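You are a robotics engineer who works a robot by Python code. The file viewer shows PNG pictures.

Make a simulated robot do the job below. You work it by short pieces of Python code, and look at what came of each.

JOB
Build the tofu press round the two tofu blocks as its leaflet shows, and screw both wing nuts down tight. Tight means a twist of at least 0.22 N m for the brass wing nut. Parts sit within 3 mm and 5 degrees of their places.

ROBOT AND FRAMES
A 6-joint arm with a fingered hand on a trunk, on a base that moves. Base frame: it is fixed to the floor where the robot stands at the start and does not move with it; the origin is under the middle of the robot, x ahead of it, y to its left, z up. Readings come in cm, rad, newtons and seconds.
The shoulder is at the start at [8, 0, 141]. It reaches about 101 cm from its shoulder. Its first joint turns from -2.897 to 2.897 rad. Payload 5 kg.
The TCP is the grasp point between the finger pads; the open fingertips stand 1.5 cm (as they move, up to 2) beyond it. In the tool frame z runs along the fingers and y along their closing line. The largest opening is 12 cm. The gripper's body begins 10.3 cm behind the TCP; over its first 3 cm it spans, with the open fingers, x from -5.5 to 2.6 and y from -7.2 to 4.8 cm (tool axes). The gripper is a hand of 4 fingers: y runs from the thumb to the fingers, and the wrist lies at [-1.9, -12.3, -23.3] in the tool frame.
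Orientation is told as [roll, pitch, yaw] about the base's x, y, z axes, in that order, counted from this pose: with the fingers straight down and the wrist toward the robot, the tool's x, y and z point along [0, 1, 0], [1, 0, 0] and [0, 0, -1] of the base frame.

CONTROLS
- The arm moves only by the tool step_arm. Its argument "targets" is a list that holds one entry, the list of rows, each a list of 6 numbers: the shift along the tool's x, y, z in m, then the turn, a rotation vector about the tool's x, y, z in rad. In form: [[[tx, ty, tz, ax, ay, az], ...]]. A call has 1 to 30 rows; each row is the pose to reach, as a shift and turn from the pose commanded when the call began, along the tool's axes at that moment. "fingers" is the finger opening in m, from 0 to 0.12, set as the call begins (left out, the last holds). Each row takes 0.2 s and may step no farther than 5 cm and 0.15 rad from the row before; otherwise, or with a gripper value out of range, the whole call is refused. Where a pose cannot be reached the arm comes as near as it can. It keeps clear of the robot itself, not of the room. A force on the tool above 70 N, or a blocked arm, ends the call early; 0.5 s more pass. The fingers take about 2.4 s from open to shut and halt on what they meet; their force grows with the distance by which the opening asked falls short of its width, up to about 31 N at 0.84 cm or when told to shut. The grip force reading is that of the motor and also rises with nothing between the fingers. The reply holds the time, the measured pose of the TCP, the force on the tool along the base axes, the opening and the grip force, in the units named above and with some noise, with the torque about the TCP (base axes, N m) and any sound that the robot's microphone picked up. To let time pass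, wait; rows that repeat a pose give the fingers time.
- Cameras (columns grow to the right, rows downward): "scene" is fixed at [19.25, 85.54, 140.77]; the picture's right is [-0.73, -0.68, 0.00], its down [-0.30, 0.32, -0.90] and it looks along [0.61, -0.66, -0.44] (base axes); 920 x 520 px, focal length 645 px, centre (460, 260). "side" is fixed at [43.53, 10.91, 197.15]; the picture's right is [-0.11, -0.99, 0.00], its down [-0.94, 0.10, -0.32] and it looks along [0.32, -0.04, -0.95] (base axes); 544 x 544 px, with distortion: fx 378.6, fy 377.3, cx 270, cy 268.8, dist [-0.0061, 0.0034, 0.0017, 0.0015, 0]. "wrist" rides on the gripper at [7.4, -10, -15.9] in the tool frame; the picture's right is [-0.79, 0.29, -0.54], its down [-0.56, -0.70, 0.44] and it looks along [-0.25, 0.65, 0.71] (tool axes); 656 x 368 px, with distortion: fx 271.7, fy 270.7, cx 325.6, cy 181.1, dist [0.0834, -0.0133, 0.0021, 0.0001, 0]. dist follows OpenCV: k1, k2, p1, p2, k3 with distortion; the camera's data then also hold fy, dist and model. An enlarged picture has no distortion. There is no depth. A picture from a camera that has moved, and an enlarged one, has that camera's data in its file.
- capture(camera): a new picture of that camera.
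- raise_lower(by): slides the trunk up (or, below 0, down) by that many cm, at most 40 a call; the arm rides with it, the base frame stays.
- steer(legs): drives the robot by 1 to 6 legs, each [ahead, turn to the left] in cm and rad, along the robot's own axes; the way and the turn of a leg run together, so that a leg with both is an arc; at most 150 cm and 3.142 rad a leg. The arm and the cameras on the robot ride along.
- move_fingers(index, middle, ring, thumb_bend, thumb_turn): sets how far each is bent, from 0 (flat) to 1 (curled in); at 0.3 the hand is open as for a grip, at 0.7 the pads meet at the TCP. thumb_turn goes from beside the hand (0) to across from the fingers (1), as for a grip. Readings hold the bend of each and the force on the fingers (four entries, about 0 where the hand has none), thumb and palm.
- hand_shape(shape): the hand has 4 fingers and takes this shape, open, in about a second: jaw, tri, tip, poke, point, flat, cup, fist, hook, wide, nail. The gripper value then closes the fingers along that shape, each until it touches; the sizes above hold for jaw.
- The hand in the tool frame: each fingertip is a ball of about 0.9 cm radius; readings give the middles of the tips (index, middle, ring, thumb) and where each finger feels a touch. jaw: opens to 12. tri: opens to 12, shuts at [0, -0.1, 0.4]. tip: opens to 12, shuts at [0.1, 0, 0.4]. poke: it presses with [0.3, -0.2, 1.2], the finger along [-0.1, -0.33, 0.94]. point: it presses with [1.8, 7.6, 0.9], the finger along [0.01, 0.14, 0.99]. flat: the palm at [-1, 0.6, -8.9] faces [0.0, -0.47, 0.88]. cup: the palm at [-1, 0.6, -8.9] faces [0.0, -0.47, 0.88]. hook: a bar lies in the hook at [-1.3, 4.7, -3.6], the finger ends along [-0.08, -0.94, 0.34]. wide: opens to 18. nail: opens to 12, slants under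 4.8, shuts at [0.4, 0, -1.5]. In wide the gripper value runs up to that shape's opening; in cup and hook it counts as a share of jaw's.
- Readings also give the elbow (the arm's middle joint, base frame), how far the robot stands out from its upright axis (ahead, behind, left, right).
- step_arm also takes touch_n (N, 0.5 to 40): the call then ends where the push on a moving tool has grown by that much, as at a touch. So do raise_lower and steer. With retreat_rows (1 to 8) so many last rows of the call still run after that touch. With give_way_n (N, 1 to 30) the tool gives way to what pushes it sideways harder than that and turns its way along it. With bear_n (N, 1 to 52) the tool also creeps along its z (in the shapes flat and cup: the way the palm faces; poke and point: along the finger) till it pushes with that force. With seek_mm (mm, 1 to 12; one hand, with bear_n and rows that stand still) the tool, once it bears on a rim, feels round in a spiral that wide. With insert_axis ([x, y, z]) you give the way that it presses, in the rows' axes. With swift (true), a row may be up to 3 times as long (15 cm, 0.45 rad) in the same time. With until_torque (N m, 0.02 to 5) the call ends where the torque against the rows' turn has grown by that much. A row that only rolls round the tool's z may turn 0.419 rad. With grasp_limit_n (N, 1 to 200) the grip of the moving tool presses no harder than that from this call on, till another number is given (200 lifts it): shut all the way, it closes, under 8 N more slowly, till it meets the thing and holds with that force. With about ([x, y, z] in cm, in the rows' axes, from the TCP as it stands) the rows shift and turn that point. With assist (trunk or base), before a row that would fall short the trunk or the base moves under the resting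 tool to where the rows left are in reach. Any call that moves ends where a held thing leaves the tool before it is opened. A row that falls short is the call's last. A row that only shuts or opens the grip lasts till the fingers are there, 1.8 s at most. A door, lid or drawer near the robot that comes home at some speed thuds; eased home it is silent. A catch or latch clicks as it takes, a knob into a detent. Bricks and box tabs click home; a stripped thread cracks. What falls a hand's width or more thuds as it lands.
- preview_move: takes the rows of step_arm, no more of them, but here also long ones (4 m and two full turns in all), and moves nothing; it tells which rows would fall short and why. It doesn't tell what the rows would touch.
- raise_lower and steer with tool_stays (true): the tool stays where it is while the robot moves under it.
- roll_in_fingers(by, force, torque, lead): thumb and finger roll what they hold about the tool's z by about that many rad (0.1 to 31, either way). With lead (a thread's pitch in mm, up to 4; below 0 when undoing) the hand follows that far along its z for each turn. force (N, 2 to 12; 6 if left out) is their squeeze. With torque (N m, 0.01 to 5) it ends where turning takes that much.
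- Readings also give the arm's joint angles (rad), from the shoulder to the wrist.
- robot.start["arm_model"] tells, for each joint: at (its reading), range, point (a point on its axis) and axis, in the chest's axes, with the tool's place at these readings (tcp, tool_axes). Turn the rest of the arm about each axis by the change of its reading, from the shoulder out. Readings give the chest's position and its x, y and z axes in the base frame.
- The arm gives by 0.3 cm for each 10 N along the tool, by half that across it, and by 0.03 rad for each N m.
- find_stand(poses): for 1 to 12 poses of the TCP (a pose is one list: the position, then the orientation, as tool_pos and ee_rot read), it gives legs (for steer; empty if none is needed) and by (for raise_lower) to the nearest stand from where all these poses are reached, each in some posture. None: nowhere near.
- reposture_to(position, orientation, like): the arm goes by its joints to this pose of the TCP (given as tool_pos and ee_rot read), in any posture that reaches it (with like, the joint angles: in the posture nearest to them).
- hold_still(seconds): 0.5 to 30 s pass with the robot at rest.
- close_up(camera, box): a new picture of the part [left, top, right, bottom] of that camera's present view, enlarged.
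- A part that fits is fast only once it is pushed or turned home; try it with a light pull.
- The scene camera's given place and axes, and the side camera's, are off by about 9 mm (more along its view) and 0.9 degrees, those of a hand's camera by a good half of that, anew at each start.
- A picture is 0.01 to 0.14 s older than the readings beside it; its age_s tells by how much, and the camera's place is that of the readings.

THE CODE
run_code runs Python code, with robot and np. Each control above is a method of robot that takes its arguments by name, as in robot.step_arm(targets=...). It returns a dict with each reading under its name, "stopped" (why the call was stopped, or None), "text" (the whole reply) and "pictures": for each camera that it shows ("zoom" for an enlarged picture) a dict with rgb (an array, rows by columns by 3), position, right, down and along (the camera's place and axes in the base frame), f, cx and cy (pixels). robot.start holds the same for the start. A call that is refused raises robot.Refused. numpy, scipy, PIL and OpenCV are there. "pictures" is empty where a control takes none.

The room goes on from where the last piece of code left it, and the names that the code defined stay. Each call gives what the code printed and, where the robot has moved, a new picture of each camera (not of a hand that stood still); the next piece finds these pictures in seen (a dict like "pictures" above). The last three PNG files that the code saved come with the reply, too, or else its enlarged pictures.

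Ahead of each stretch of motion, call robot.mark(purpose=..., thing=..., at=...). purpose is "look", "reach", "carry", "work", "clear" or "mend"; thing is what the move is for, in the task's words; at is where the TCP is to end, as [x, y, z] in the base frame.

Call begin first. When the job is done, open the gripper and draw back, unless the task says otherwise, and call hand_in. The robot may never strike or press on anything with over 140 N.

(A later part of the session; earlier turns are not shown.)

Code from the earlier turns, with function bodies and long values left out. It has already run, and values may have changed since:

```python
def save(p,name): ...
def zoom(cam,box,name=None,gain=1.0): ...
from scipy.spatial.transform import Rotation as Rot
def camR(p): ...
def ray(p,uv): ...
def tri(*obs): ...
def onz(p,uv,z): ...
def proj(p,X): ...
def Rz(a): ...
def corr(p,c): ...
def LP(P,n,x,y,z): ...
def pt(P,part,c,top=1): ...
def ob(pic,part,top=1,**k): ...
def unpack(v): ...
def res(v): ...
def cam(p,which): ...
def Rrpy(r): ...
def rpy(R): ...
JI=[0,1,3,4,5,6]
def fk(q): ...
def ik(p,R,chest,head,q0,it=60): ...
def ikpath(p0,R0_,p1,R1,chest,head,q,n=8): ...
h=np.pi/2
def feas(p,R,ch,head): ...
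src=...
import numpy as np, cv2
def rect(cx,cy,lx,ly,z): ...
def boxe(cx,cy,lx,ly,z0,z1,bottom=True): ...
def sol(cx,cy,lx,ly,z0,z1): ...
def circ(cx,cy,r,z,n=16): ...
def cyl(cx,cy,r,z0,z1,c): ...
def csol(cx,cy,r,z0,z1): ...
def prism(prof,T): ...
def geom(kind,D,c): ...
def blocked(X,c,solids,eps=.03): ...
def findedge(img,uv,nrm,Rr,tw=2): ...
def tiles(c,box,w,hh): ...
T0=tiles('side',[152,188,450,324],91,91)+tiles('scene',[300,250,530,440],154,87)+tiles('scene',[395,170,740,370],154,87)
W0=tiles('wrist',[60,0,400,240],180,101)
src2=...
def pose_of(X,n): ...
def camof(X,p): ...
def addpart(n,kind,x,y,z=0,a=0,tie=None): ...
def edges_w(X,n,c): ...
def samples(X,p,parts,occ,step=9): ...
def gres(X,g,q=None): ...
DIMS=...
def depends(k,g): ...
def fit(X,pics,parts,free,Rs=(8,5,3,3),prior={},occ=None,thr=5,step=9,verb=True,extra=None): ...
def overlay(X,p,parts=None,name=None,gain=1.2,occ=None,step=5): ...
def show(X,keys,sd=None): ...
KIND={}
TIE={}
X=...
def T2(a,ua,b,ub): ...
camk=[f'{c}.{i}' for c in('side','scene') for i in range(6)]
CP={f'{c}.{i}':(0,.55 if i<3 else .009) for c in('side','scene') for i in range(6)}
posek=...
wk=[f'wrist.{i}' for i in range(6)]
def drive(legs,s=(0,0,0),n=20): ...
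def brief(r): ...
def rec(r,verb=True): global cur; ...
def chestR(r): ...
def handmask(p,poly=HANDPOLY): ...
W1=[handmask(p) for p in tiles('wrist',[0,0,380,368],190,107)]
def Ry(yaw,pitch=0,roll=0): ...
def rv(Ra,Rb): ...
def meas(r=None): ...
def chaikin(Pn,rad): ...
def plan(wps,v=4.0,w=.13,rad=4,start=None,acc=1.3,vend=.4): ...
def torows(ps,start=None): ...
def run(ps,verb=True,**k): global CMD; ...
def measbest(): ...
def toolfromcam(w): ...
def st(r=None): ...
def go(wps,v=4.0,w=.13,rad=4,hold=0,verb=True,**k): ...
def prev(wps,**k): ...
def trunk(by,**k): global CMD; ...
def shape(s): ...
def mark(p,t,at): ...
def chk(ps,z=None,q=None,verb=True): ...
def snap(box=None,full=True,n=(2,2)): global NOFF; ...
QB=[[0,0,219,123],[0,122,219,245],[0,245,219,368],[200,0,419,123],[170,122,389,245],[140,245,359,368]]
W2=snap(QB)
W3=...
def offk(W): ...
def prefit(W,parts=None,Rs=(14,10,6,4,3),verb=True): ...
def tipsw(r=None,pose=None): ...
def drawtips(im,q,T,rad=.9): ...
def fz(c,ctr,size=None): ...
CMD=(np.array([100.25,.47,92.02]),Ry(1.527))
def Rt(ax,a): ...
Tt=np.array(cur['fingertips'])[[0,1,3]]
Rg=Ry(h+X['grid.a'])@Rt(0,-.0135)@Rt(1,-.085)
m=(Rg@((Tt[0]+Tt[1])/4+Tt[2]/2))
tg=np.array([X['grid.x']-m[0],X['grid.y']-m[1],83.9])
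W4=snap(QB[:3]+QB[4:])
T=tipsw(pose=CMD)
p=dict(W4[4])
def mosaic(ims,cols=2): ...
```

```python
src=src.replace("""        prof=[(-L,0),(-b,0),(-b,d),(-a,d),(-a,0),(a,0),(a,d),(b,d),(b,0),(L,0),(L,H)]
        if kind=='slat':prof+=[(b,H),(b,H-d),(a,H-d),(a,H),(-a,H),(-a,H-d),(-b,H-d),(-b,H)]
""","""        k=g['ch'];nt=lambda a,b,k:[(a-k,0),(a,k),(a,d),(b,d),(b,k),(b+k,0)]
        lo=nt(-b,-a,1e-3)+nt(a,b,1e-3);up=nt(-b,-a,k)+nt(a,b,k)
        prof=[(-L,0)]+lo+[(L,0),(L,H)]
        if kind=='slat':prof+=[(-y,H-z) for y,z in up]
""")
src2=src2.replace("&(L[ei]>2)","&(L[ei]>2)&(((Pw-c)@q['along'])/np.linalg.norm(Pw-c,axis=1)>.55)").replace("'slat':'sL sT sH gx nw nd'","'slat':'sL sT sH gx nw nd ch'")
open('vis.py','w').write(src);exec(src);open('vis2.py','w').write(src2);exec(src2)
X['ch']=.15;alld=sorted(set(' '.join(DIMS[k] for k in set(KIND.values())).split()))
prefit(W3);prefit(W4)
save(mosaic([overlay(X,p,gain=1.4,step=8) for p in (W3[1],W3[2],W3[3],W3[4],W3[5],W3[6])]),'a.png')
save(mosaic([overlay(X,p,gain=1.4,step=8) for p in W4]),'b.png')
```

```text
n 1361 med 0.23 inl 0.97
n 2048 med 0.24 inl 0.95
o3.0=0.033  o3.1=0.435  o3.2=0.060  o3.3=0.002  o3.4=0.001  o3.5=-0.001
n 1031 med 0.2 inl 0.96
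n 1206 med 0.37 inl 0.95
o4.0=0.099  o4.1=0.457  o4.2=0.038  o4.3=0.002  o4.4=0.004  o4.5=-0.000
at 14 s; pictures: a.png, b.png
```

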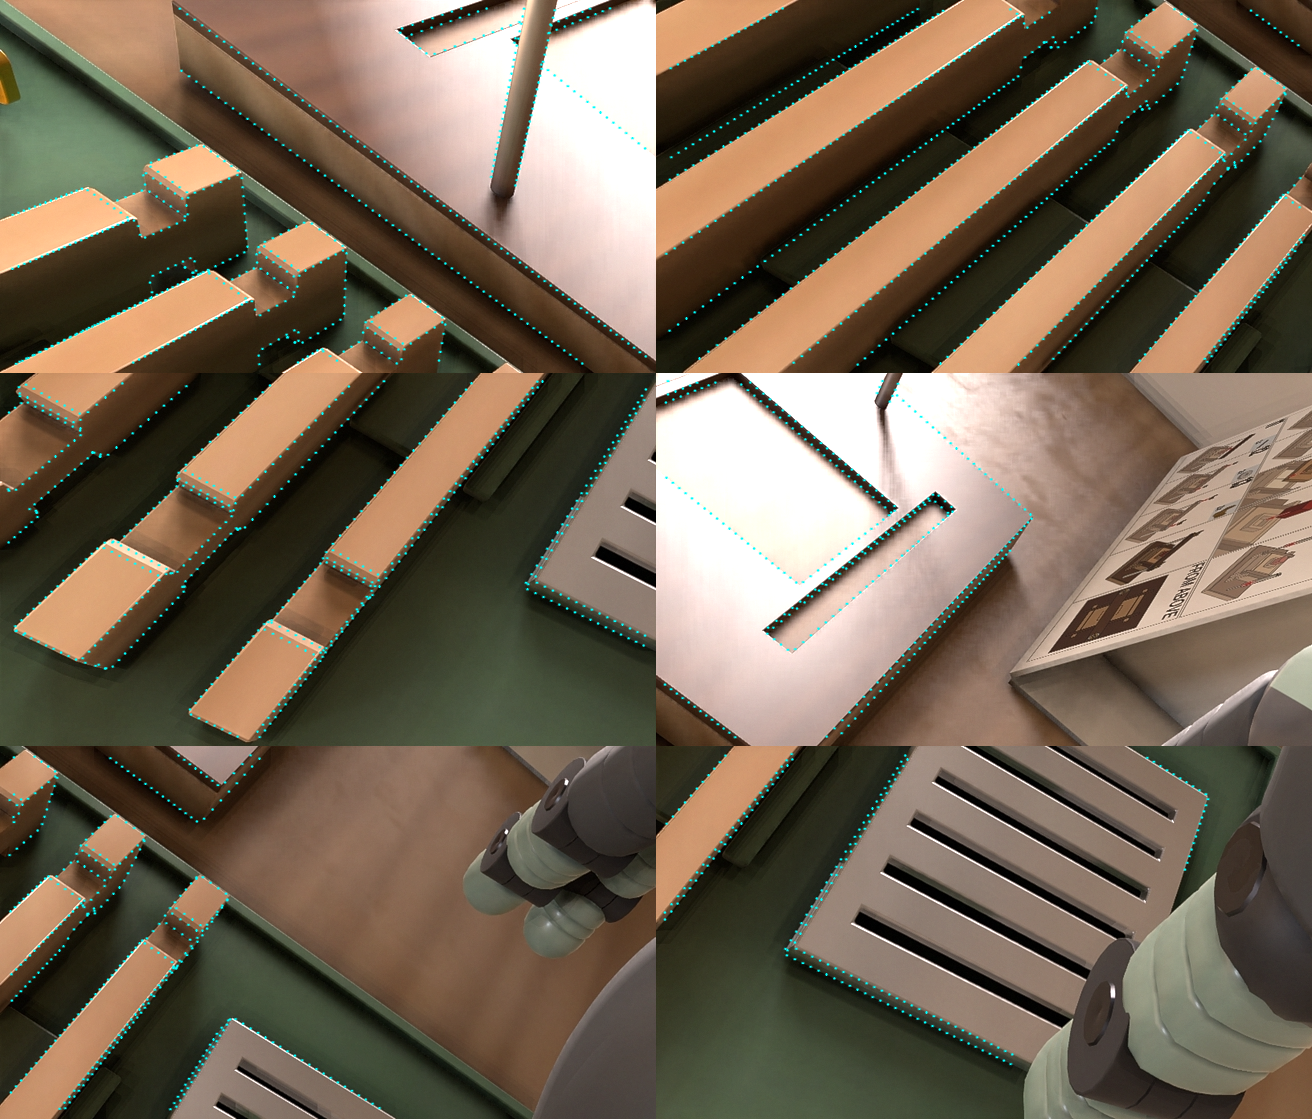

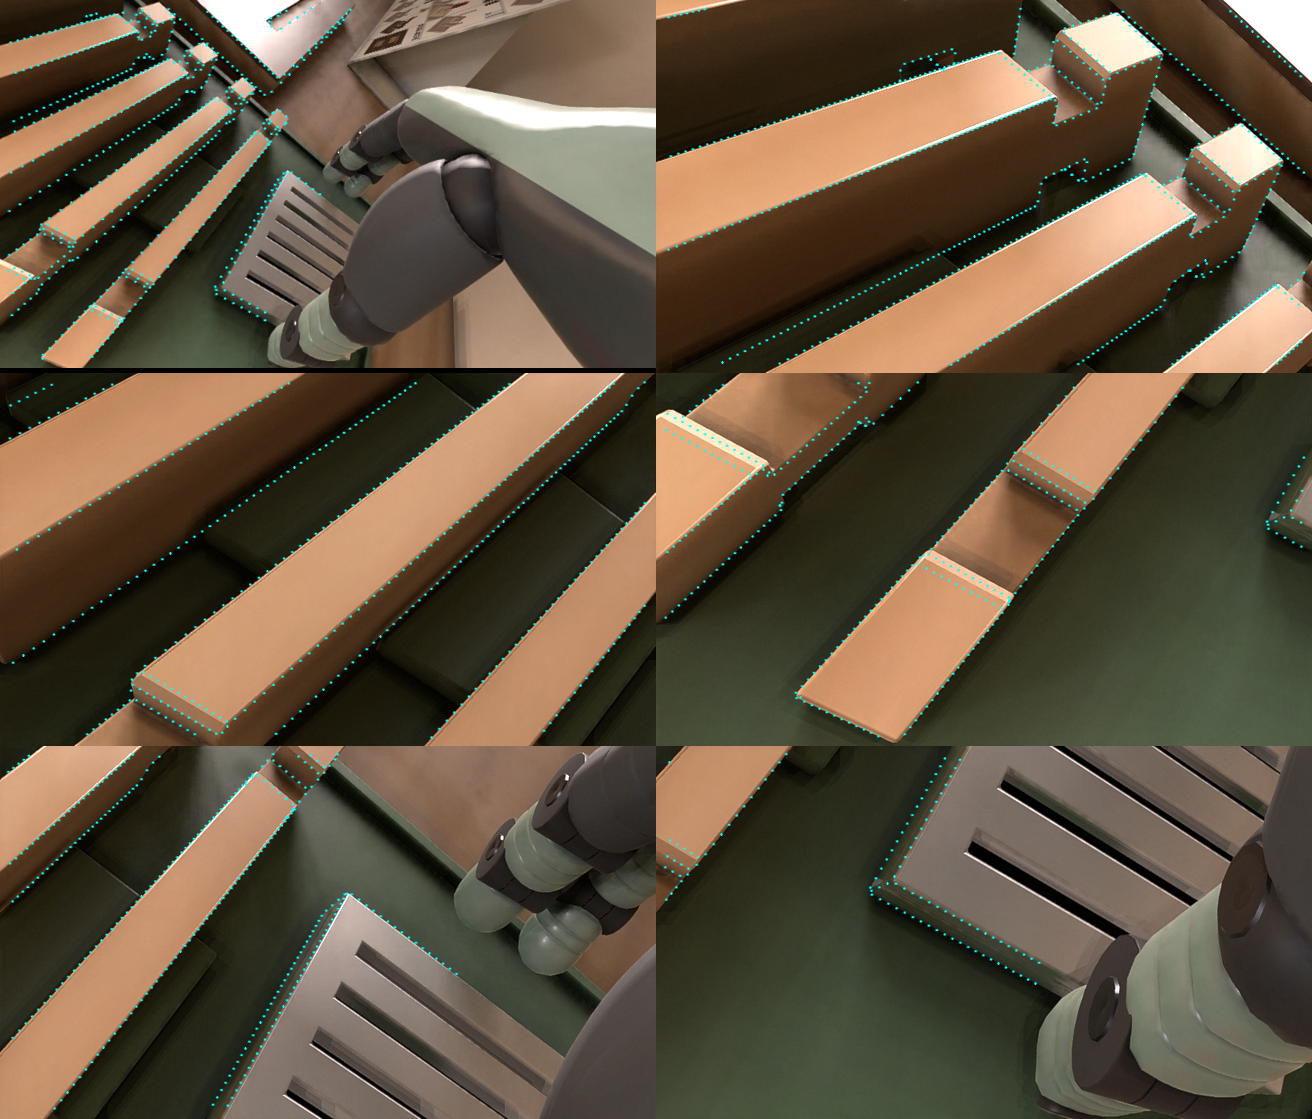

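```python
src=src.replace("return boxe(0,0,g['gr'],g['gr'],0,g['grH']),[sol(0,0,g['gr'],g['gr'],0,g['grH'])]","return boxe(0,0,g['gr'],g['grW'],0,g['grH']),[sol(0,0,g['gr'],g['grW'],0,g['grH'])]")
src2=src2.replace("'grid':'gr grH'","'grid':'gr grW grH'")
open('vis.py','w').write(src);exec(src);open('vis2.py','w').write(src2);exec(src2)
X['grW']=9.55;X['gr']=9.4;X['grid.x']+=.06
fit(X,T0+W4[1:]+W3[1:],['grid'],['gr','grW','grH','grid.x','grid.y','grid.a'],Rs=(6,4,3));show(X,['gr','grW','grH','grid.x','grid.y','grid.a'])
alld=sorted(set(' '.join(DIMS[k] for k in set(KIND.values())).split()))
for W in(W1,W2):
    k=offk(W);fit(X,W[1:],list(KIND),k,Rs=(6,4,3),prior={x:(0,.6 if i<3 else .01) for i,x in enumerate(k)});show(X,k)
WS=[W1,W2,W3,W4]
allp=W0+W1+W2[1:]+W3[1:]+W4[1:]
sd_=fit(X,T0+allp,list(KIND),camk+wk+alld+posek+offk(W0)+sum([offk(W) for W in WS],[]),Rs=(4,4,4,3),prior=CP,step=14)
show(X,camk+wk,sd_);show(X,alld);show(X,['base.x','base.y','base.z','base.a','zy','grid.x','grid.y','grid.a'],sd_)
for W in[W0]+WS:show(X,offk(W))
T=tipsw(pose=toolfromcam(W4[0]))
p=fz('scene',CMD[0]);save(drawtips(overlay(X,p),camof(X,p),T),'a.png')
p=dict(W4[4]);save(drawtips(overlay(X,p),camof(X,p),T),'c.png')
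```

```text
n 764 med 0.32 inl 0.99
gr=9.536  grW=9.517  grH=1.299  grid.x=100.057  grid.y=0.192  grid.a=-0.047
n 1865 med 0.19 inl 0.96
o1.0=0.023  o1.1=0.035  o1.2=-0.103  o1.3=0.001  o1.4=0.000  o1.5=0.001
n 1875 med 0.18 inl 0.97
o2.0=-0.048  o2.1=-0.046  o2.2=0.000  o2.3=-0.000  o2.4=-0.001  o2.5=0.001
n 16529 med 0.23 inl 0.97
side.0=0.474±0.149  side.1=-0.379±0.148  side.2=0.756±0.273  side.3=0.005±0.001  side.4=-0.001±0.001  side.5=-0.009±0.003  scene.0=0.659±0.298  scene.1=0.426±0.255  scene.2=0.420±0.225  scene.3=-0.011±0.000  scene.4=0.001±0.000  scene.5=0.001±0.003  wrist.0=0.290±0.132  wrist.1=-0.027±0.117  wrist.2=0.794±0.168  wrist.3=0.007±0.002  wrist.4=-0.003±0.002  wrist.5=0.007±0.002
bH=2.477  bL=19.917  bW=27.907  brH=1.496  brL=27.458  brR=0.503  brW=3.190  ch=0.114  dH=1.528  gl=17.081  gr=9.563  grH=1.307  grW=9.556  gw=1.306  gx=6.074  ld=10.556  ldH=1.071  li=3.159  lo=4.660  loH=1.234  nd=0.810  nuH=1.149  nuR=0.902  nur=0.421  nw=1.296  q=9.726  qD=0.404  rd=2.914  rdH=3.486  rod=11.754  rodH=13.810  rodR=0.379  sH=3.125  sL=16.915  sT=1.188  tH=3.673  tL=9.302  tW=4.567  tuH=9.638  tuR=0.939  tur=0.452  waH=0.252  waR=1.307  war=0.433  yH=0.410  yL=41.350  yW=57.788
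base.x=82.772±0.099  base.y=27.398±0.083  base.z=83.349±0.239  base.a=-0.095±0.003  zy=81.440±0.240  grid.x=100.333±0.076  grid.y=-0.075±0.096  grid.a=-0.048±0.003
o0.0=0.373  o0.1=0.199  o0.2=0.005  o0.3=-0.000  o0.4=0.000  o0.5=-0.003
o1.0=0.018  o1.1=0.030  o1.2=-0.083  o1.3=0.000  o1.4=0.001  o1.5=0.001
o2.0=-0.032  o2.1=-0.042  o2.2=0.007  o2.3=-0.001  o2.4=-0.001  o2.5=0.001
o3.0=-0.027  o3.1=0.014  o3.2=0.050  o3.3=0.001  o3.4=0.001  o3.5=-0.001
o4.0=0.025  o4.1=0.015  o4.2=0.014  o4.3=0.000  o4.4=0.001  o4.5=-0.000
at 14 s; pictures: a.png, c.png
```

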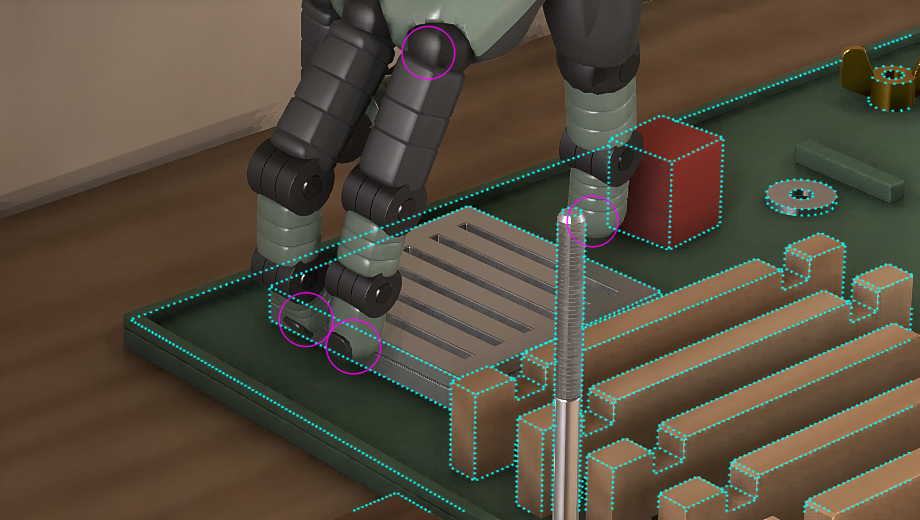

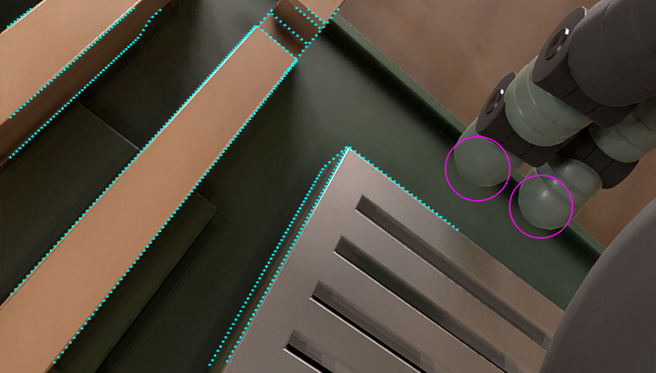

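```python
CMD=(CMD[0],Rrpy([-.081,-.013,1.525]))
Rg=Ry(h+X['grid.a'])@Rt(0,-.014)@Rt(1,.02)
Tt=np.array(cur['fingertips'])[[0,1,3]];print(Tt@Rg.T)
p0=CMD[0].copy();p1=np.array([100.25,.08,83.45])
ps=[((p0+p1)/2,Rot.from_rotvec(.5*Rot.from_matrix(Rg@CMD[1].T).as_rotvec()).as_matrix()@CMD[1]),(p1,Rg)]+[(p1-[0,0,.12*i],Rg) for i in range(1,11)]
r=run(ps,touch_n=2.5)
print(r['text']);print(CMD[0],rpy(CMD[1]));print(tipsw(pose=CMD))
```

```text
[[-0.837  6.214 -0.461]
 [ 1.359  6.259 -0.423]
 [-0.308 -6.317 -0.439]]
stop None t 16.8 pos [100.01, 0.25, 82.43] rot [0.006, -0.012, 1.515] F [1.4, 0.7, -0.2] M [-0.01, -0.01, 0.03] w 10.66 grip 0.2 [0.0, 0.1, 0.0, 0.0, 0.0, 0.0] 
  tips [[1.12, 6.16, 0.57], [-1.07, 6.31, 0.49], [-3.31, -0.82, -6.51], [0.0, -6.33, 0.35]] q [0.251, 1.08, 0.0, 0.211, 0.623, -1.529, -1.969] trunk 134.42 ["joints allow a turn about the tool's z of: [0.0, 0.0]"]
t: 16.8
tool_pos: [100.01, 0.25, 82.43]
ee_rot: [0.006, -0.012, 1.515]
contact_force: [1.4, 0.7, -0.2]
moment: [-0.01, -0.01, 0.03]
gripper_width: 10.66
finger_force: 0.2
shape: tri
bend: [0.34, 0.34, 0.95, 0.35, 0.98]
finger forces: [0.0, 0.1, 0.0, 0.0, 0.0, 0.0]
fingertips: [[1.12, 6.16, 0.57], [-1.07, 6.31, 0.49], [-3.31, -0.82, -6.51], [0.0, -6.33, 0.35]]
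joint angles: [0.251, 1.08, 0.0, 0.211, 0.623, -1.529, -1.969]
elbow: [71.77, -1.66, 118.49]
joints allow a turn about the tool's z of: [0.0, 0.0]
trunk travel left (down, up): [-61.9, 22.1]
robot x, y, heading: [28.62, 12.05, -0.097]
stands out: [80.3, 29.6, 33.8, 33.8]
chest position: [28.35, 12.19, 134.42]
chest axes: [[0.9949, -0.1005, 0.0001], [0.1005, 0.9949, 0.0], [-0.0001, 0.0, 1.0]]
[100.25   0.08  82.25] [ 0.02  -0.014  1.523]
[[ 99.413   6.294  81.789]
 [101.609   6.339  81.827]
 [103.642  -0.993  88.68 ]
 [ 99.942  -6.237  81.811]]
at 17 s; pictures: scene, wrist, side
```

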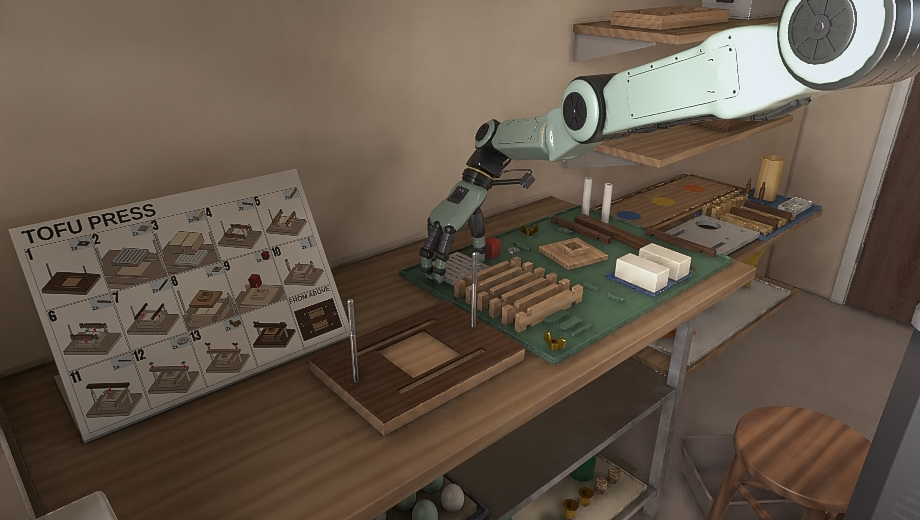

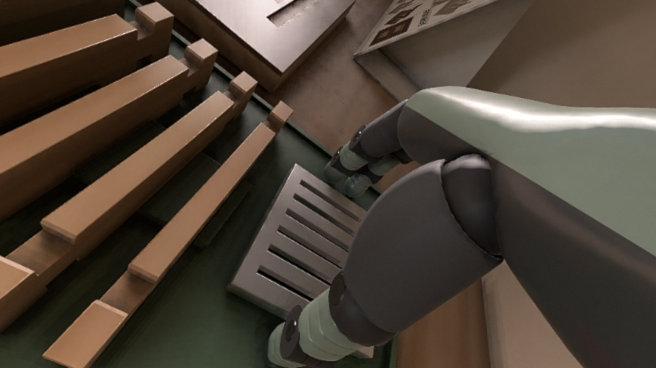

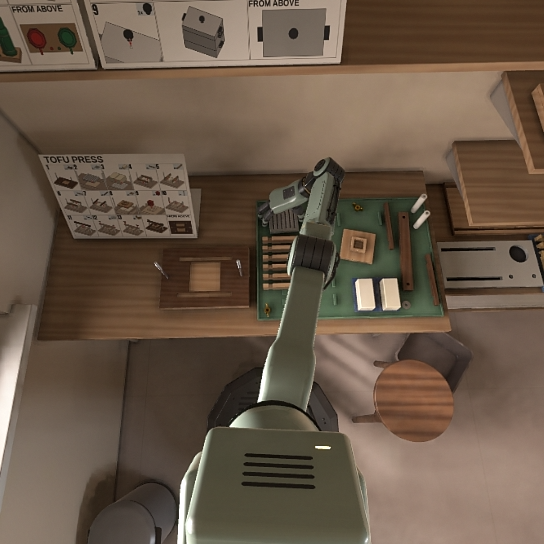

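```python
W5=snap(QB[:3]+QB[4:]);prefit(W5)
ps_=toolfromcam(W5[0]);print(ps_[0],rpy(ps_[1]));T=tipsw(pose=ps_);print(T)
p=fz('scene',CMD[0]);save(drawtips(np.clip(p['rgb']*1.4,0,255).astype(np.uint8),camof(X,p),T),'a.png')
p=dict(robot.close_up(camera='wrist',box=[280,140,390,202])['pictures']['zoom'],cam='wrist');save(drawtips(np.clip(p['rgb']*1.2,0,255).astype(np.uint8),camof(X,p),T),'b.png')
p=dict(robot.close_up(camera='wrist',box=[220,280,376,368])['pictures']['zoom'],cam='wrist');save(drawtips(np.clip(p['rgb']*1.2,0,255).astype(np.uint8),camof(X,p),T),'c.png')
```

```text
n 1142 med 0.21 inl 0.97
n 1405 med 0.38 inl 0.98
o5.0=-0.014  o5.1=0.139  o5.2=0.093  o5.3=0.000  o5.4=0.002  o5.5=0.001
[99.99   0.023 82.362] [ 0.008 -0.011  1.514]
[[ 99.216   6.243  81.871]
 [101.412   6.268  81.934]
 [103.298  -1.058  88.835]
 [ 99.63   -6.292  81.941]]
at 17 s; pictures: a.png, b.png, c.png
```

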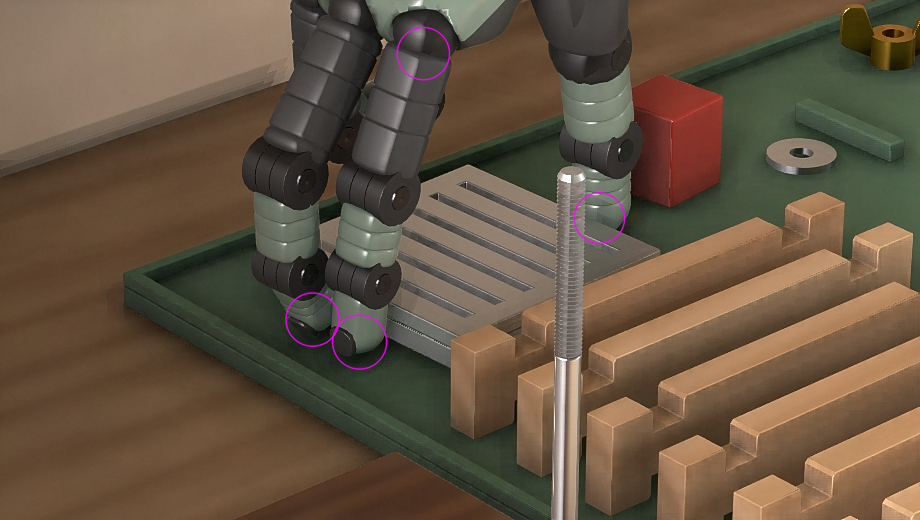

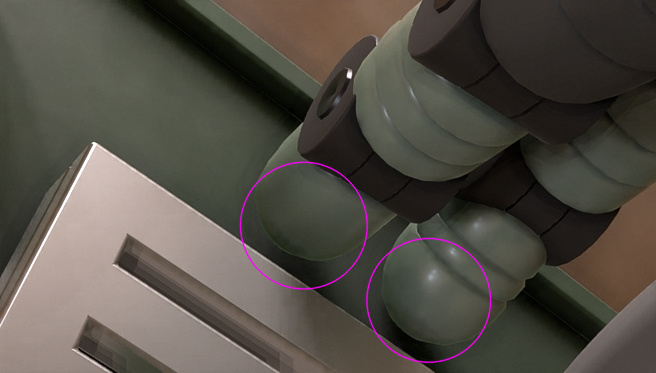

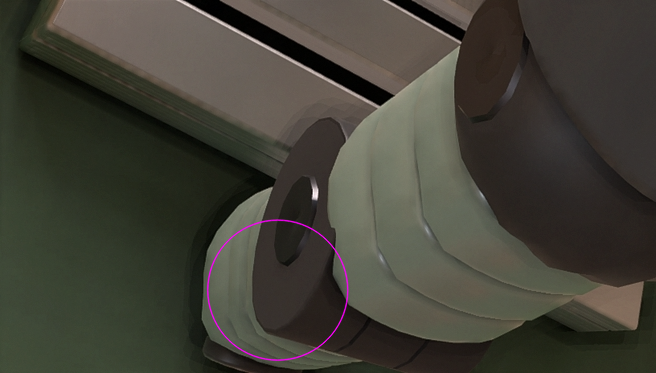

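```python
r=trunk(-.35,touch_n=2.0);print(r['text']);ps_=measbest();print(ps_[0],rpy(ps_[1]));print(tipsw(pose=ps_))
```

```text
stop the force on the tool changed by as much as was asked; the commanded pose is now the measured one t 17.9 pos [100.07, 0.23, 82.29] rot [0.01, -0.017, 1.52] F [0.3, -0.2, 0.4] M [0.04, -0.01, 0.0] w 10.6 grip 0.0 [0.0, 0.5, 0.1, 0.0, 0.2, 0.0] 
  tips [[1.12, 6.16, 0.57], [-1.1, 6.25, 0.4], [-3.31, -0.82, -6.51], [0.0, -6.33, 0.35]] q [0.251, 1.084, 0.0, 0.215, 0.625, -1.539, -1.965] trunk 133.86 ['touch: [-, [-1.59, 6.35, 1.39], -, -]', 'stopped: the force on the tool changed by as much as was asked; the commanded pose is now the measured one']
t: 17.9
tool_pos: [100.07, 0.23, 82.29]
ee_rot: [0.01, -0.017, 1.52]
contact_force: [0.3, -0.2, 0.4]
moment: [0.04, -0.01, 0.0]
gripper_width: 10.6
finger_force: 0.0
shape: tri
bend: [0.34, 0.35, 0.95, 0.35, 0.98]
finger forces: [0.0, 0.5, 0.1, 0.0, 0.2, 0.0]
fingertips: [[1.12, 6.16, 0.57], [-1.1, 6.25, 0.4], [-3.31, -0.82, -6.51], [0.0, -6.33, 0.35]]
touch: [-, [-1.59, 6.35, 1.39], -, -]
joint angles: [0.251, 1.084, 0.0, 0.215, 0.625, -1.539, -1.965]
elbow: [71.84, -1.56, 118.17]
trunk travel left (down, up): [-61.8, 22.2]
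robot x, y, heading: [28.62, 12.05, -0.097]
stands out: [80.5, 29.6, 33.8, 33.8]
chest position: [28.41, 12.19, 133.86]
chest axes: [[0.9949, -0.1005, -0.0001], [0.1005, 0.9949, 0.0], [0.0001, 0.0, 1.0]]
stopped: the force on the tool changed by as much as was asked; the commanded pose is now the measured one
[99.923  0.133 82.163] [ 0.012 -0.015  1.517]
[[ 99.131   6.352  81.698]
 [101.354   6.32   81.843]
 [103.255  -0.964  88.621]
 [ 99.577  -6.182  81.72 ]]
at 18 s; pictures: scene, wrist, side
```

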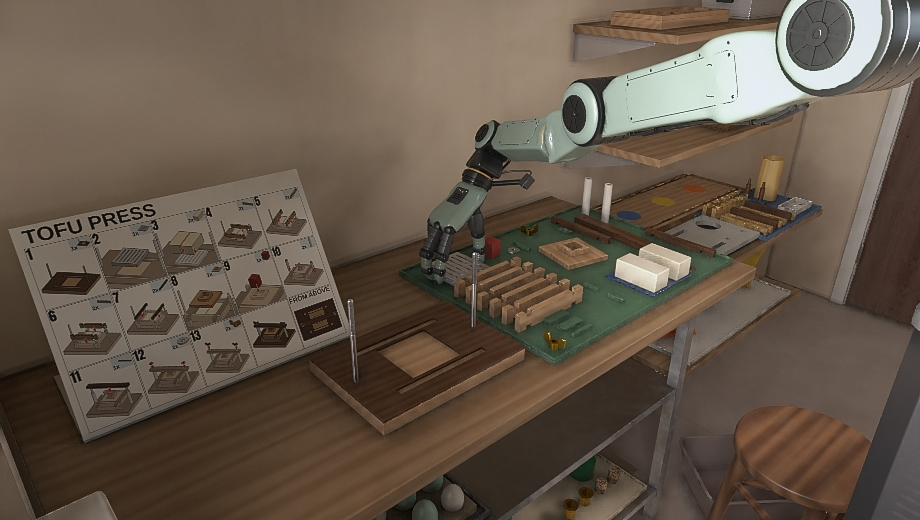

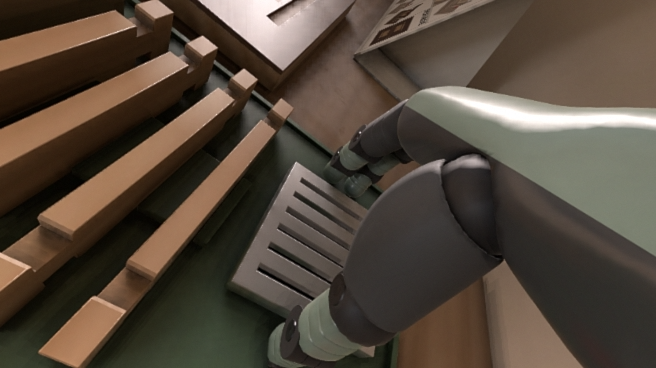

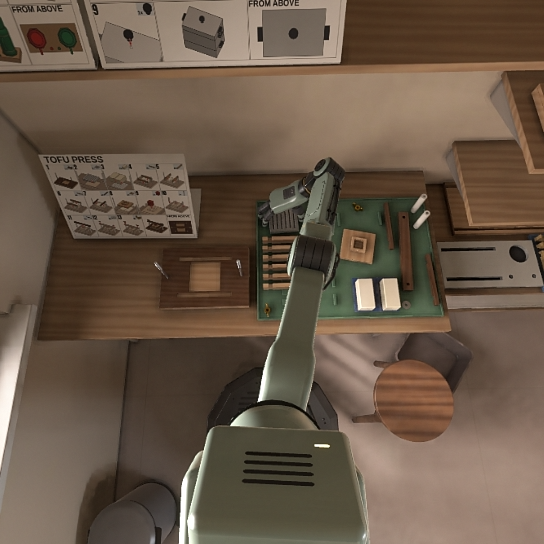

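```python
CMD=((ps_[0]+meas()[0])/2,ps_[1])
mark('reach','drain grid',CMD[0]+[0,0,.2])
pp=(CMD[0]+[0,0,.2],CMD[1])
r=run([pp]*5,fingers=0.0,grasp_limit_n=14)
W6=snap(QB[:3]+QB[4:])
ps_=toolfromcam(W6[0]);print(ps_[0],rpy(ps_[1]));T=tipsw(pose=ps_);print(T)
p=fz('scene',CMD[0]);save(np.clip(p['rgb']*1.4,0,255).astype(np.uint8),'a.png')
save(mosaic([W6[4]['rgb'],W6[5]['rgb']]),'b.png')
```

```text
stop None t 19.4 pos [100.24, 0.15, 82.38] rot [0.012, -0.015, 1.52] F [-0.2, 0.1, 0.1] M [0.04, 0.04, -0.02] w 9.18 grip 13.9 [5.3, 7.7, 0.0, 0.0, 12.9, 0.0] 
  tips [[1.09, 5.53, 0.59], [-1.11, 5.42, 0.49], [-3.29, -0.8, -6.99], [0.02, -5.49, 0.39]] q [0.251, 1.059, 0.0, 0.272, 0.623, -1.567, -1.944] trunk 133.9 ['mean force: [-0.09, -0.13, 0.06]', 'touch: [[1.07, 4.92, 0.51], [-1.07, 4.91, 0.53], -, [0.03, -4.71, 0.41]]', "joints allow a turn about the tool's z of: [3.665, 0.0]"]
[100.088   0.158  82.306] [ 0.012 -0.013  1.518]
[[ 99.284   5.745  81.799]
 [101.476   5.518  81.87 ]
 [103.413  -0.906  89.244]
 [ 99.774  -5.318  81.847]]
at 19 s; pictures: scene, wrist, side, a.png, b.png
```

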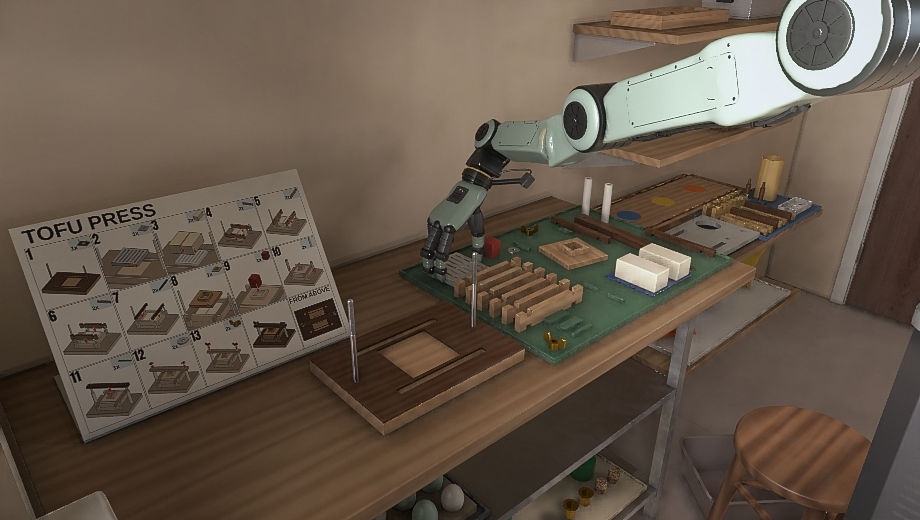

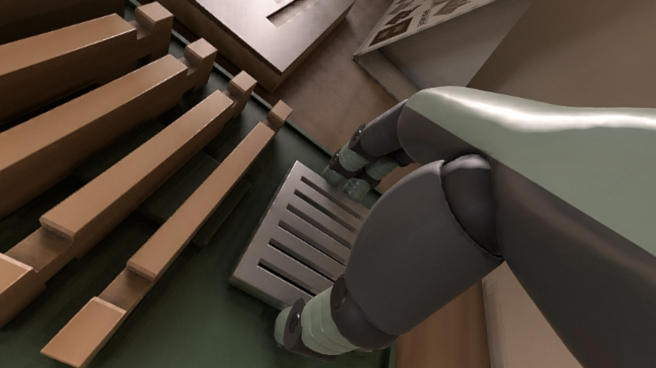

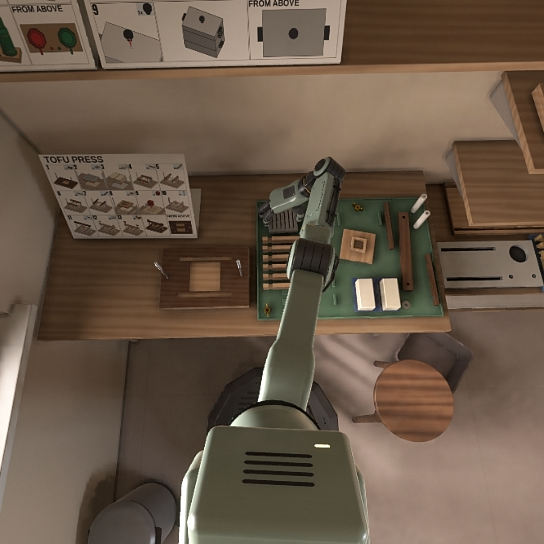

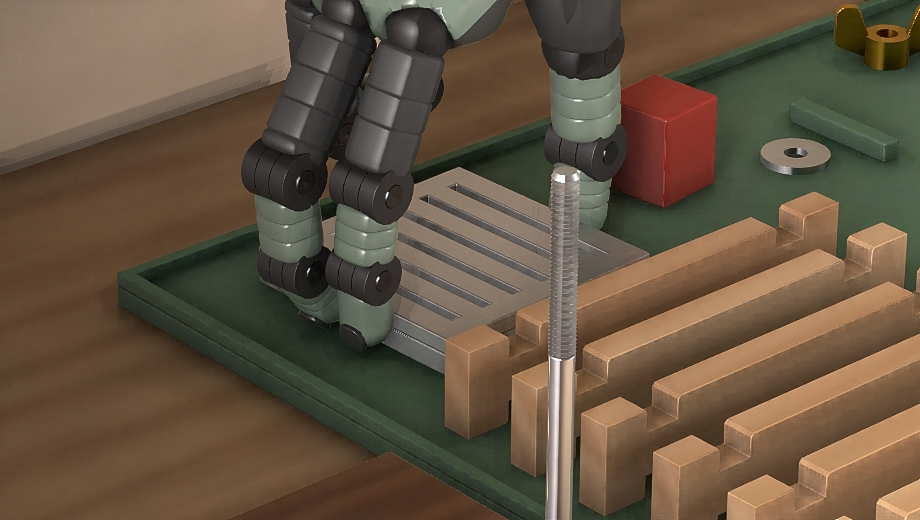

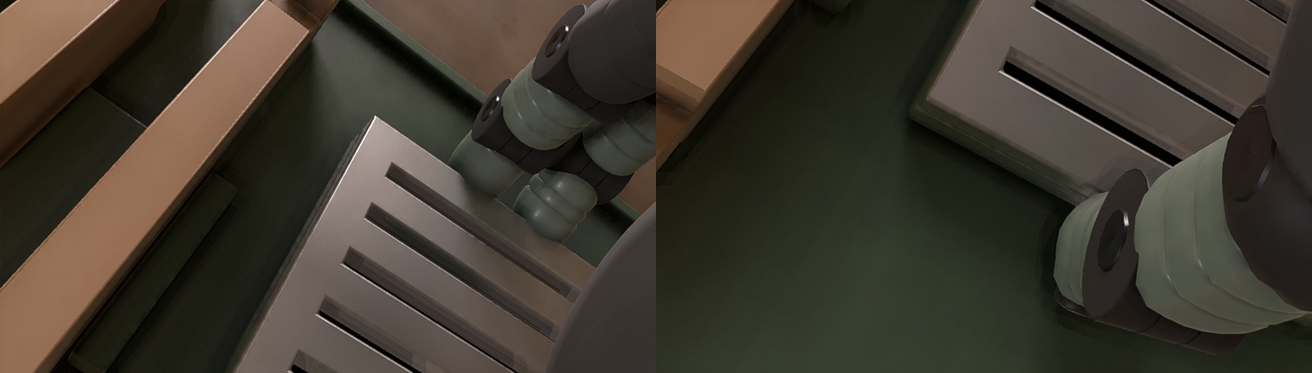

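```python
src2=src2.replace("[n for n in parts if n not in p.get('skip',())],[n for n in occ if n not in p.get('skip',())]","[n for n in parts if n in p.get('parts',parts)],[n for n in occ if n in p.get('parts',occ)]")
src2=src2.replace("samples(X,p,parts or list(KIND),list(KIND) if occ is None else occ,step)","samples(X,p,parts or p.get('parts',LIVE),p.get('parts',LIVE) if occ is None else occ,step)")
src2+=r'''
def handblock(Pw,c,p):
    out=np.zeros(len(Pw),bool);d=c-Pw;L=np.linalg.norm(d,axis=1);d=d/L[:,None]
    for ctr,rad in p['tips']:
        v=ctr-Pw;t=(v*d).sum(1);out|=(np.linalg.norm(v-d*np.clip(t,0,L)[:,None],axis=1)<rad)
    return out
'''
open('vis2.py','w').write(src2);exec(src2)
LIVE=list(KIND)
for p in T0+W0+W1+W2+W3+W4+W5:p['parts']=list(LIVE)
def balls(r,pose,body=True):
    T=np.array(r['fingertips']);B=[]
    KN=[(1.6,3.3,-9),(-1,3.8,-9),(-3.6,3.3,-9),(0,-5.5,-9)]
    for t,k in zip(T,KN):
        k=np.array(k,float);s=np.sign(k[1]);mid=(t+k)/2+np.array([0,s*1.2,0])*(t[2]>-3)
        for a,b,r0,r1 in((t,mid,1.0,1.3),(mid,k,1.3,1.8 if s>0 else 2.4)):
            B+=[(a+(b-a)*u,r0+(r1-r0)*u) for u in np.linspace(0,1,5)]
    if body:
        B+=[(np.array([x,3-11*u,-10-7*u]),2.4) for u in np.linspace(0,1,5) for x in(-3.5,-1,1)]
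        B+=[(np.array([-1.9,-8-4.3*u,-17-6.3*u]),4.2) for u in(0,.5,1)]+[(np.array([7.4,-10.8,-17]),2.4)]
    return [(pose[1]@c+pose[0],r_) for c,r_ in B]
def armballs(r):
    ch=np.array(r['chest position']);H=chestR(r);pts=fk(r['joint angles'])[2]@H.T+ch
    return [(pts[a]+(pts[b]-pts[a])*u,rad) for a,b,rad in((1,2,7.5),(2,3,6.5),(3,4,5.5)) for u in np.linspace(0,1,10)]
HP2=np.array([(656,100),(560,100),(425,80),(400,95),(392,150),(385,175),(345,225),(335,265),(380,335),(440,308),(500,268),(570,368),(656,368)],float)
def prepw(W):
    for p in W:
        handmask(p,HP2);p['tips']=balls(p['rd'],toolfromcam(p),False);p['parts']=list(LIVE)
    return W
def toolpose(X,W):
    p=W[0];t,R=toolfromcam(p);o=np.array([X[f"{p['off']}.{i}"] for i in range(6)]);Rm=Rot.from_rotvec(o[3:]).as_matrix();c0=np.array(p['offc'])
    return Rm@(t-c0)+c0+o[:3],Rm@R
def clone(n,m):
    KIND[m]=KIND[n];R,t=pose_of(X,n)
    for k in('x','y','z','a','rx','ry'):X[f'{m}.{k}']=X[f'{n}.{k}']
    X[m+'.z']=t[2];TIE.pop(m,None)
    if n in LIVE:LIVE[LIVE.index(n)]=m
def pk(n,ks='x y z a rx ry'): return [f'{n}.{k}' for k in ks.split()]
def fpics(ctrs,cams=('scene','side')):
    out=[]
    for c in cams:
        for ctr in ctrs:
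            p=fz(c,ctr);p['tips']=balls(cur,CMD)+armballs(cur);p['parts']=list(LIVE);out.append(p)
    return out
clone('grid','gridH');X['gridH.y']+=.3
prepw(W6);F6=fpics([CMD[0]])
prefit(W6,[n for n in LIVE if n!='gridH'])
fit(X,W6[1:]+F6,['gridH'],pk('gridH'),Rs=(12,8,5,3));show(X,pk('gridH'))
WS=[W1,W2,W3,W4,W5,W6]
def intool(X,W,n):
    t,R=toolpose(X,W);Rn,tn=pose_of(X,n);return R.T@(tn-t),R.T@Rn
def ex1(X):
    t,R=toolpose(X,W6);Rn,tn=pose_of(X,'gridH');c=Rn.T@(R@np.array([0.,.105,.46])+t-tn)
    return np.array([(X['zy']-80.97)/.06,c[1]/.04,(X['grW']-9.62)/.03,(X['bW']-28)/.03])
print(ex1(X))
allp=W0+W1+sum([W[1:] for W in WS[1:]],[])
MAPK=camk+wk+alld+posek
sd_=fit(X,T0+allp+F6,list(KIND),MAPK+pk('gridH')+offk(W0)+sum([offk(W) for W in WS],[]),Rs=(4,4,3),prior=CP,step=16,extra=ex1)
show(X,camk+wk,sd_);show(X,alld);show(X,['base.x','base.y','base.z','base.a','zy']+pk('gridH'),sd_);print(ex1(X))
for W in[W0]+WS:show(X,offk(W))
T=tipsw(W6[0]['rd'],toolpose(X,W6))
save(drawtips(overlay(X,F6[0]),camof(X,F6[0]),T),'a.png')
save(mosaic([drawtips(overlay(X,p),camof(X,p),T) for p in W6[4:]]),'b.png')
```

```text
n 1093 med 0.22 inl 0.98
n 1303 med 0.37 inl 0.96
o6.0=-0.027  o6.1=-0.042  o6.2=0.136  o6.3=0.001  o6.4=0.001  o6.5=-0.001
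n 229 med 0.38 inl 0.97
gridH.x=100.330  gridH.y=0.186  gridH.z=81.437  gridH.a=-0.055  gridH.rx=-0.002  gridH.ry=0.001
[ 7.833  0.648 -2.142 -3.096]
n 16833 med 0.24 inl 0.97
side.0=0.379±0.133  side.1=-0.340±0.134  side.2=0.749±0.135  side.3=0.005±0.001  side.4=-0.001±0.001  side.5=-0.009±0.002  scene.0=0.522±0.161  scene.1=0.776±0.131  scene.2=0.199±0.089  scene.3=-0.011±0.000  scene.4=0.002±0.000  scene.5=0.001±0.002  wrist.0=0.191±0.053  wrist.1=0.172±0.042  wrist.2=1.025±0.053  wrist.3=0.007±0.001  wrist.4=-0.003±0.001  wrist.5=0.008±0.001
bH=2.487  bL=19.992  bW=28.014  brH=1.511  brL=27.552  brR=0.504  brW=3.204  ch=0.117  dH=1.541  gl=17.148  gr=9.599  grH=1.315  grW=9.595  gw=1.311  gx=6.096  ld=10.597  ldH=1.081  li=3.173  lo=4.674  loH=1.241  nd=0.814  nuH=1.159  nuR=0.906  nur=0.422  nw=1.295  q=9.764  qD=0.405  rd=2.925  rdH=3.501  rod=11.799  rodH=13.864  rodR=0.380  sH=3.143  sL=16.987  sT=1.187  tH=3.695  tL=9.336  tW=4.583  tuH=9.682  tuR=0.943  tur=0.454  waH=0.259  waR=1.312  war=0.435  yH=0.416  yL=41.507  yW=58.008
base.x=82.849±0.062  base.y=27.498±0.040  base.z=82.909±0.058  base.a=-0.095±0.002  zy=80.990±0.058  gridH.x=100.469±0.046  gridH.y=0.180±0.045  gridH.z=80.990±0.062  gridH.a=-0.055±0.004  gridH.rx=-0.002±0.004  gridH.ry=0.002±0.006
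[ 0.334 -0.008 -0.823  0.456]
o0.0=0.269  o0.1=0.132  o0.2=0.006  o0.3=-0.000  o0.4=0.000  o0.5=-0.003
o1.0=0.018  o1.1=0.021  o1.2=-0.071  o1.3=-0.000  o1.4=0.001  o1.5=0.001
o2.0=-0.026  o2.1=-0.041  o2.2=0.000  o2.3=-0.001  o2.4=-0.000  o2.5=0.001
o3.0=-0.011  o3.1=-0.007  o3.2=0.017  o3.3=0.000  o3.4=0.000  o3.5=-0.001
o4.0=0.013  o4.1=-0.012  o4.2=-0.058  o4.3=0.000  o4.4=0.001  o4.5=-0.000
o5.0=0.007  o5.1=0.108  o5.2=0.029  o5.3=0.000  o5.4=0.001  o5.5=0.000
o6.0=-0.008  o6.1=-0.067  o6.2=0.061  o6.3=0.001  o6.4=0.001  o6.5=-0.001
at 19 s; pictures: a.png, b.png
```

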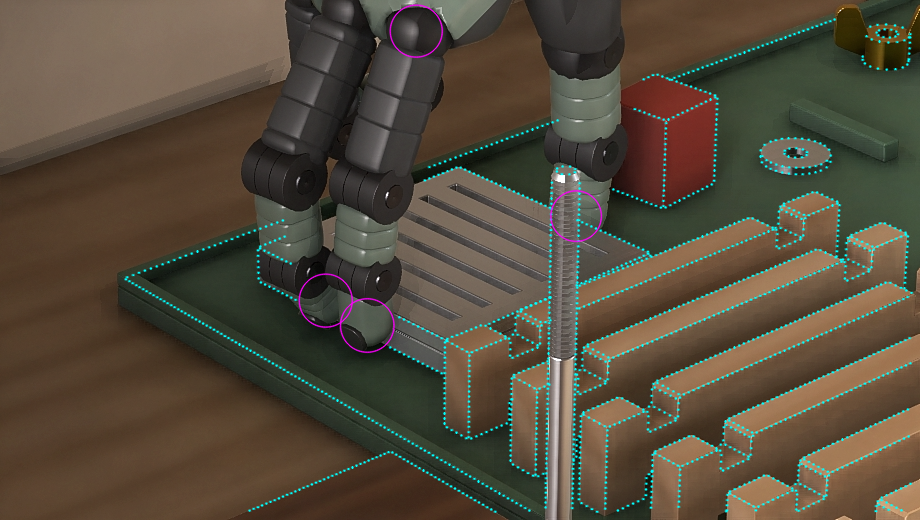

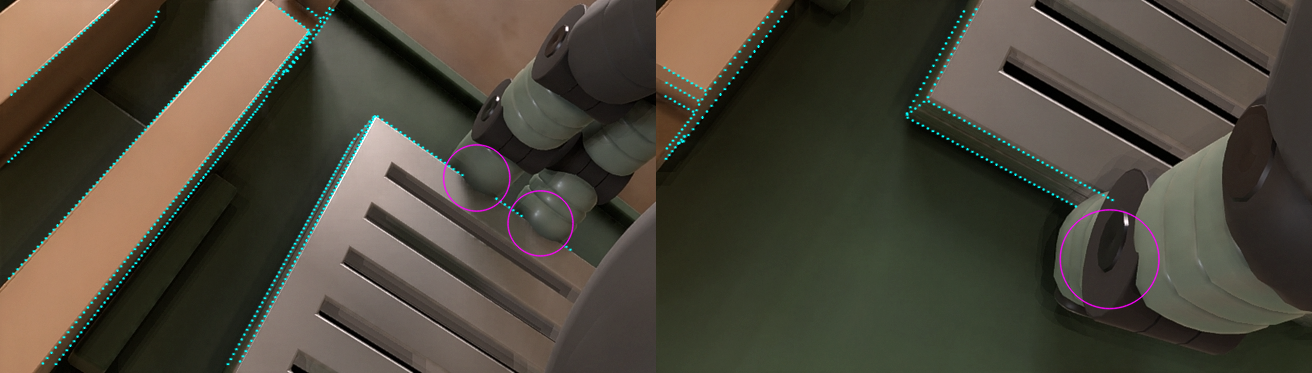

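```python
def BP(x,y,z=0): return np.array([X['base.x'],X['base.y'],X['base.z']+z])+Rz(X['base.a'])@[x,y,0]
def tool_for(hold,pos,R):  # hold=(t,R) of the part in the tool
    Rt_=R@hold[1].T;return (np.array(pos)-Rt_@hold[0],Rt_)
def obst():
    O={}
    for n,s in(('rodL',1),('rodR',-1)):O[n]=[(BP(0,s*X['rod'],z),.4) for z in np.linspace(0,X['rodH']-.3,14)]
    for n in('u1','u2'):
        if n in LIVE:O[n]=[(pose_of(X,n)[1]+[0,0,z],.95) for z in np.linspace(1,8.8,8)]
    O['shelf']=[(np.array([x,-47.2-.095*(x-84)-d,z]),1.) for x in np.linspace(84.5,113,15) for z in(98,125.5) for d in(1,6)]
    O['leaflet']=[(np.array([96.3+.095*(y-32)+.42*z,y,80.4+z]),.5) for y in np.linspace(32,75,15) for z in np.linspace(0,26,10)]
    return O
def clear(ps,r=None,z=None):
    r=r or cur;O=obst();out={};_,Q=chk(ps,z,verb=False)
    for (p,R),q in zip(ps,Q):
        rr=dict(r);qq=np.zeros(7);qq[JI]=q;rr['joint angles']=qq
        if z:rr['chest position']=list(r['chest position'][:2])+[z]
        B=balls(r,(p,R))+armballs(rr);c=np.array([b[0] for b in B]);rad=np.array([b[1] for b in B])
        for n,o in O.items():
            oc=np.array([x[0] for x in o]);d=np.linalg.norm(c[:,None]-oc[None],axis=2)-rad[:,None]-o[0][1]
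            if d.min()<out.get(n,(6,))[0]:out[n]=(round(float(d.min()),1),int(d.min(1).argmin()))
    print('clear',out)
HOLD=intool(X,W6,'gridH');print(HOLD[0],rpy(HOLD[1]))
CMD=toolpose(X,W6)
hv=tool_for(HOLD,BP(0,0,1.6),Rz(X['base.a']));print(hv[0],rpy(hv[1]))
wp=[(CMD[0]+[0,0,6.5],CMD[1]),([94,21,89],hv[1]),(hv[0]+[0,0,3],hv[1]),hv]
ps=plan(wp,v=3.5);e,_=chk(ps);clear(ps);clear([tool_for(HOLD,BP(0,0,-.3),Rz(X['base.a']))])
```

```text
[-0.403  0.091  1.373] [-0.011 -0.015  1.572]
[82.453 27.423 85.885] [ 0.011 -0.015  1.477]
rows 15 maxerr 0.01 qmin [-0.17  0.29  0.41  0.62 -1.93 -1.89] qmax [ 0.25  1.01  1.81  0.71 -1.64 -1.09] maxdq 0.22 elbow low [52. 12. 96.] elbow end [52. 12. 96.]
clear {'rodR': (2.7, 38), 'leaflet': (5.9, 10), 'rodL': (4.5, 14)}
clear {'rodL': (4.5, 14), 'rodR': (1.2, 55)}
at 19 s; pictures: none, as the robot has not moved
```

```python
mark('carry','drain grid',tool_for(HOLD,BP(0,0,-.2),Rz(X['base.a']))[0])
run(ps)
def setpose(n,R,t):
    a,ry,rx=Rot.from_matrix(R).as_euler('zyx');X.update({n+'.x':t[0],n+'.y':t[1],n+'.z':t[2]-(X[TIE[n]] if n in TIE else 0),n+'.a':a,n+'.rx':rx,n+'.ry':ry})
def inbase(n):
    R,t=pose_of(X,n);Rb,tb=pose_of(X,'base');return Rb.T@(t-tb),Rot.from_matrix(Rb.T@R).as_euler('xyz')
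def wboxes(pts,size=219):
    w=camof(X,dict(robot.capture(camera='wrist')['pictures']['wrist'],cam='wrist'));out=[];hh=int(size*368/656)
    for u in proj(w,pts):
        x=int(np.clip(u[0]-size/2,0,656-size));y=int(np.clip(u[1]-hh/2,0,368-hh));out.append([x,y,x+size,y+hh])
    return out
def look(n,hold,ctrs=None,boxes=None,stat=None,Rs=(10,7,4,3),pics=True):
    """refit tool pose on fixed things and the held part's pose"""
    global CMD,HOLD,W,F
    setpose(n,CMD[1]@hold[1],CMD[0]+CMD[1]@hold[0])
    W=prepw(snap(boxes or QB));F=fpics(ctrs or [pose_of(X,n)[1]])
    stat=stat or [m for m in LIVE if m!=n and m!='tray']
    k=offk(W);pr={x:(0,.15 if i<3 else .004) for i,x in enumerate(k)}
    fit(X,W[:1],stat,k,Rs=(4,3),prior=pr,step=4,verb=False);fit(X,W[1:],stat,k,Rs=(6,4,3),prior=pr)
    tp=toolpose(X,W);setpose(n,tp[1]@hold[1],tp[0]+tp[1]@hold[0])
    sd=fit(X,W[1:]+F,[n],pk(n),Rs=Rs,prior={x:(X[x],.3 if i<3 else .05) for i,x in enumerate(pk(n))},step=6)
    show(X,k);HOLD=intool(X,W,n);print('tool',tp[0],rpy(tp[1]),'cmd',CMD[0],rpy(CMD[1]));CMD=tp
    print('hold shift',HOLD[0]-hold[0],rv(hold[1],HOLD[1]));print('in base',*inbase(n),'sd',np.array(list(sd.values())))
    if pics:
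        save(overlay(X,F[0],step=8),'a.png');save(overlay(X,F[-1],step=8),'b.png');save(mosaic([overlay(X,p,step=8) for p in W[1:]]),'c.png')
clone('gridH','G');look('G',HOLD)
```

```text
stop None t 22.8 pos [82.34, 27.56, 85.83] rot [0.009, -0.02, 1.477] F [0.2, 0.0, -1.2] M [-0.03, 0.01, 0.01] w 9.13 grip 13.5 [5.5, 7.4, 0.1, 0.0, 13.0, 0.0] 
  tips [[1.09, 5.53, 0.59], [-1.11, 5.42, 0.49], [-3.34, -0.53, -7.8], [0.02, -5.49, 0.39]] q [-0.169, 0.291, 0.0, 1.782, 0.693, -1.873, -1.124] trunk 133.9 ['touch: [[1.1, 4.73, 0.4], [-1.12, 4.78, 0.41], -, [-0.07, -4.81, 0.44]]', "joints allow a turn about the tool's z of: [2.443, -0.175]"]
n 635 med 0.47 inl 0.92
n 482 med 0.2 inl 0.94
o7.0=0.071  o7.1=0.018  o7.2=0.095  o7.3=-0.001  o7.4=0.002  o7.5=0.000
tool [82.51  27.446 86.026] [ 0.012 -0.018  1.476] cmd [82.453 27.423 85.885] [ 0.011 -0.015  1.477]
hold shift [-0.021 -0.01   0.055] [ 0.003 -0.009 -0.002]
in base [0.075 0.022 1.685] [ 0.006 -0.009 -0.003] sd [0.006 0.008 0.011 0.002 0.002 0.002]
at 23 s; pictures: scene, wrist, side, a.png, b.png, c.png
```

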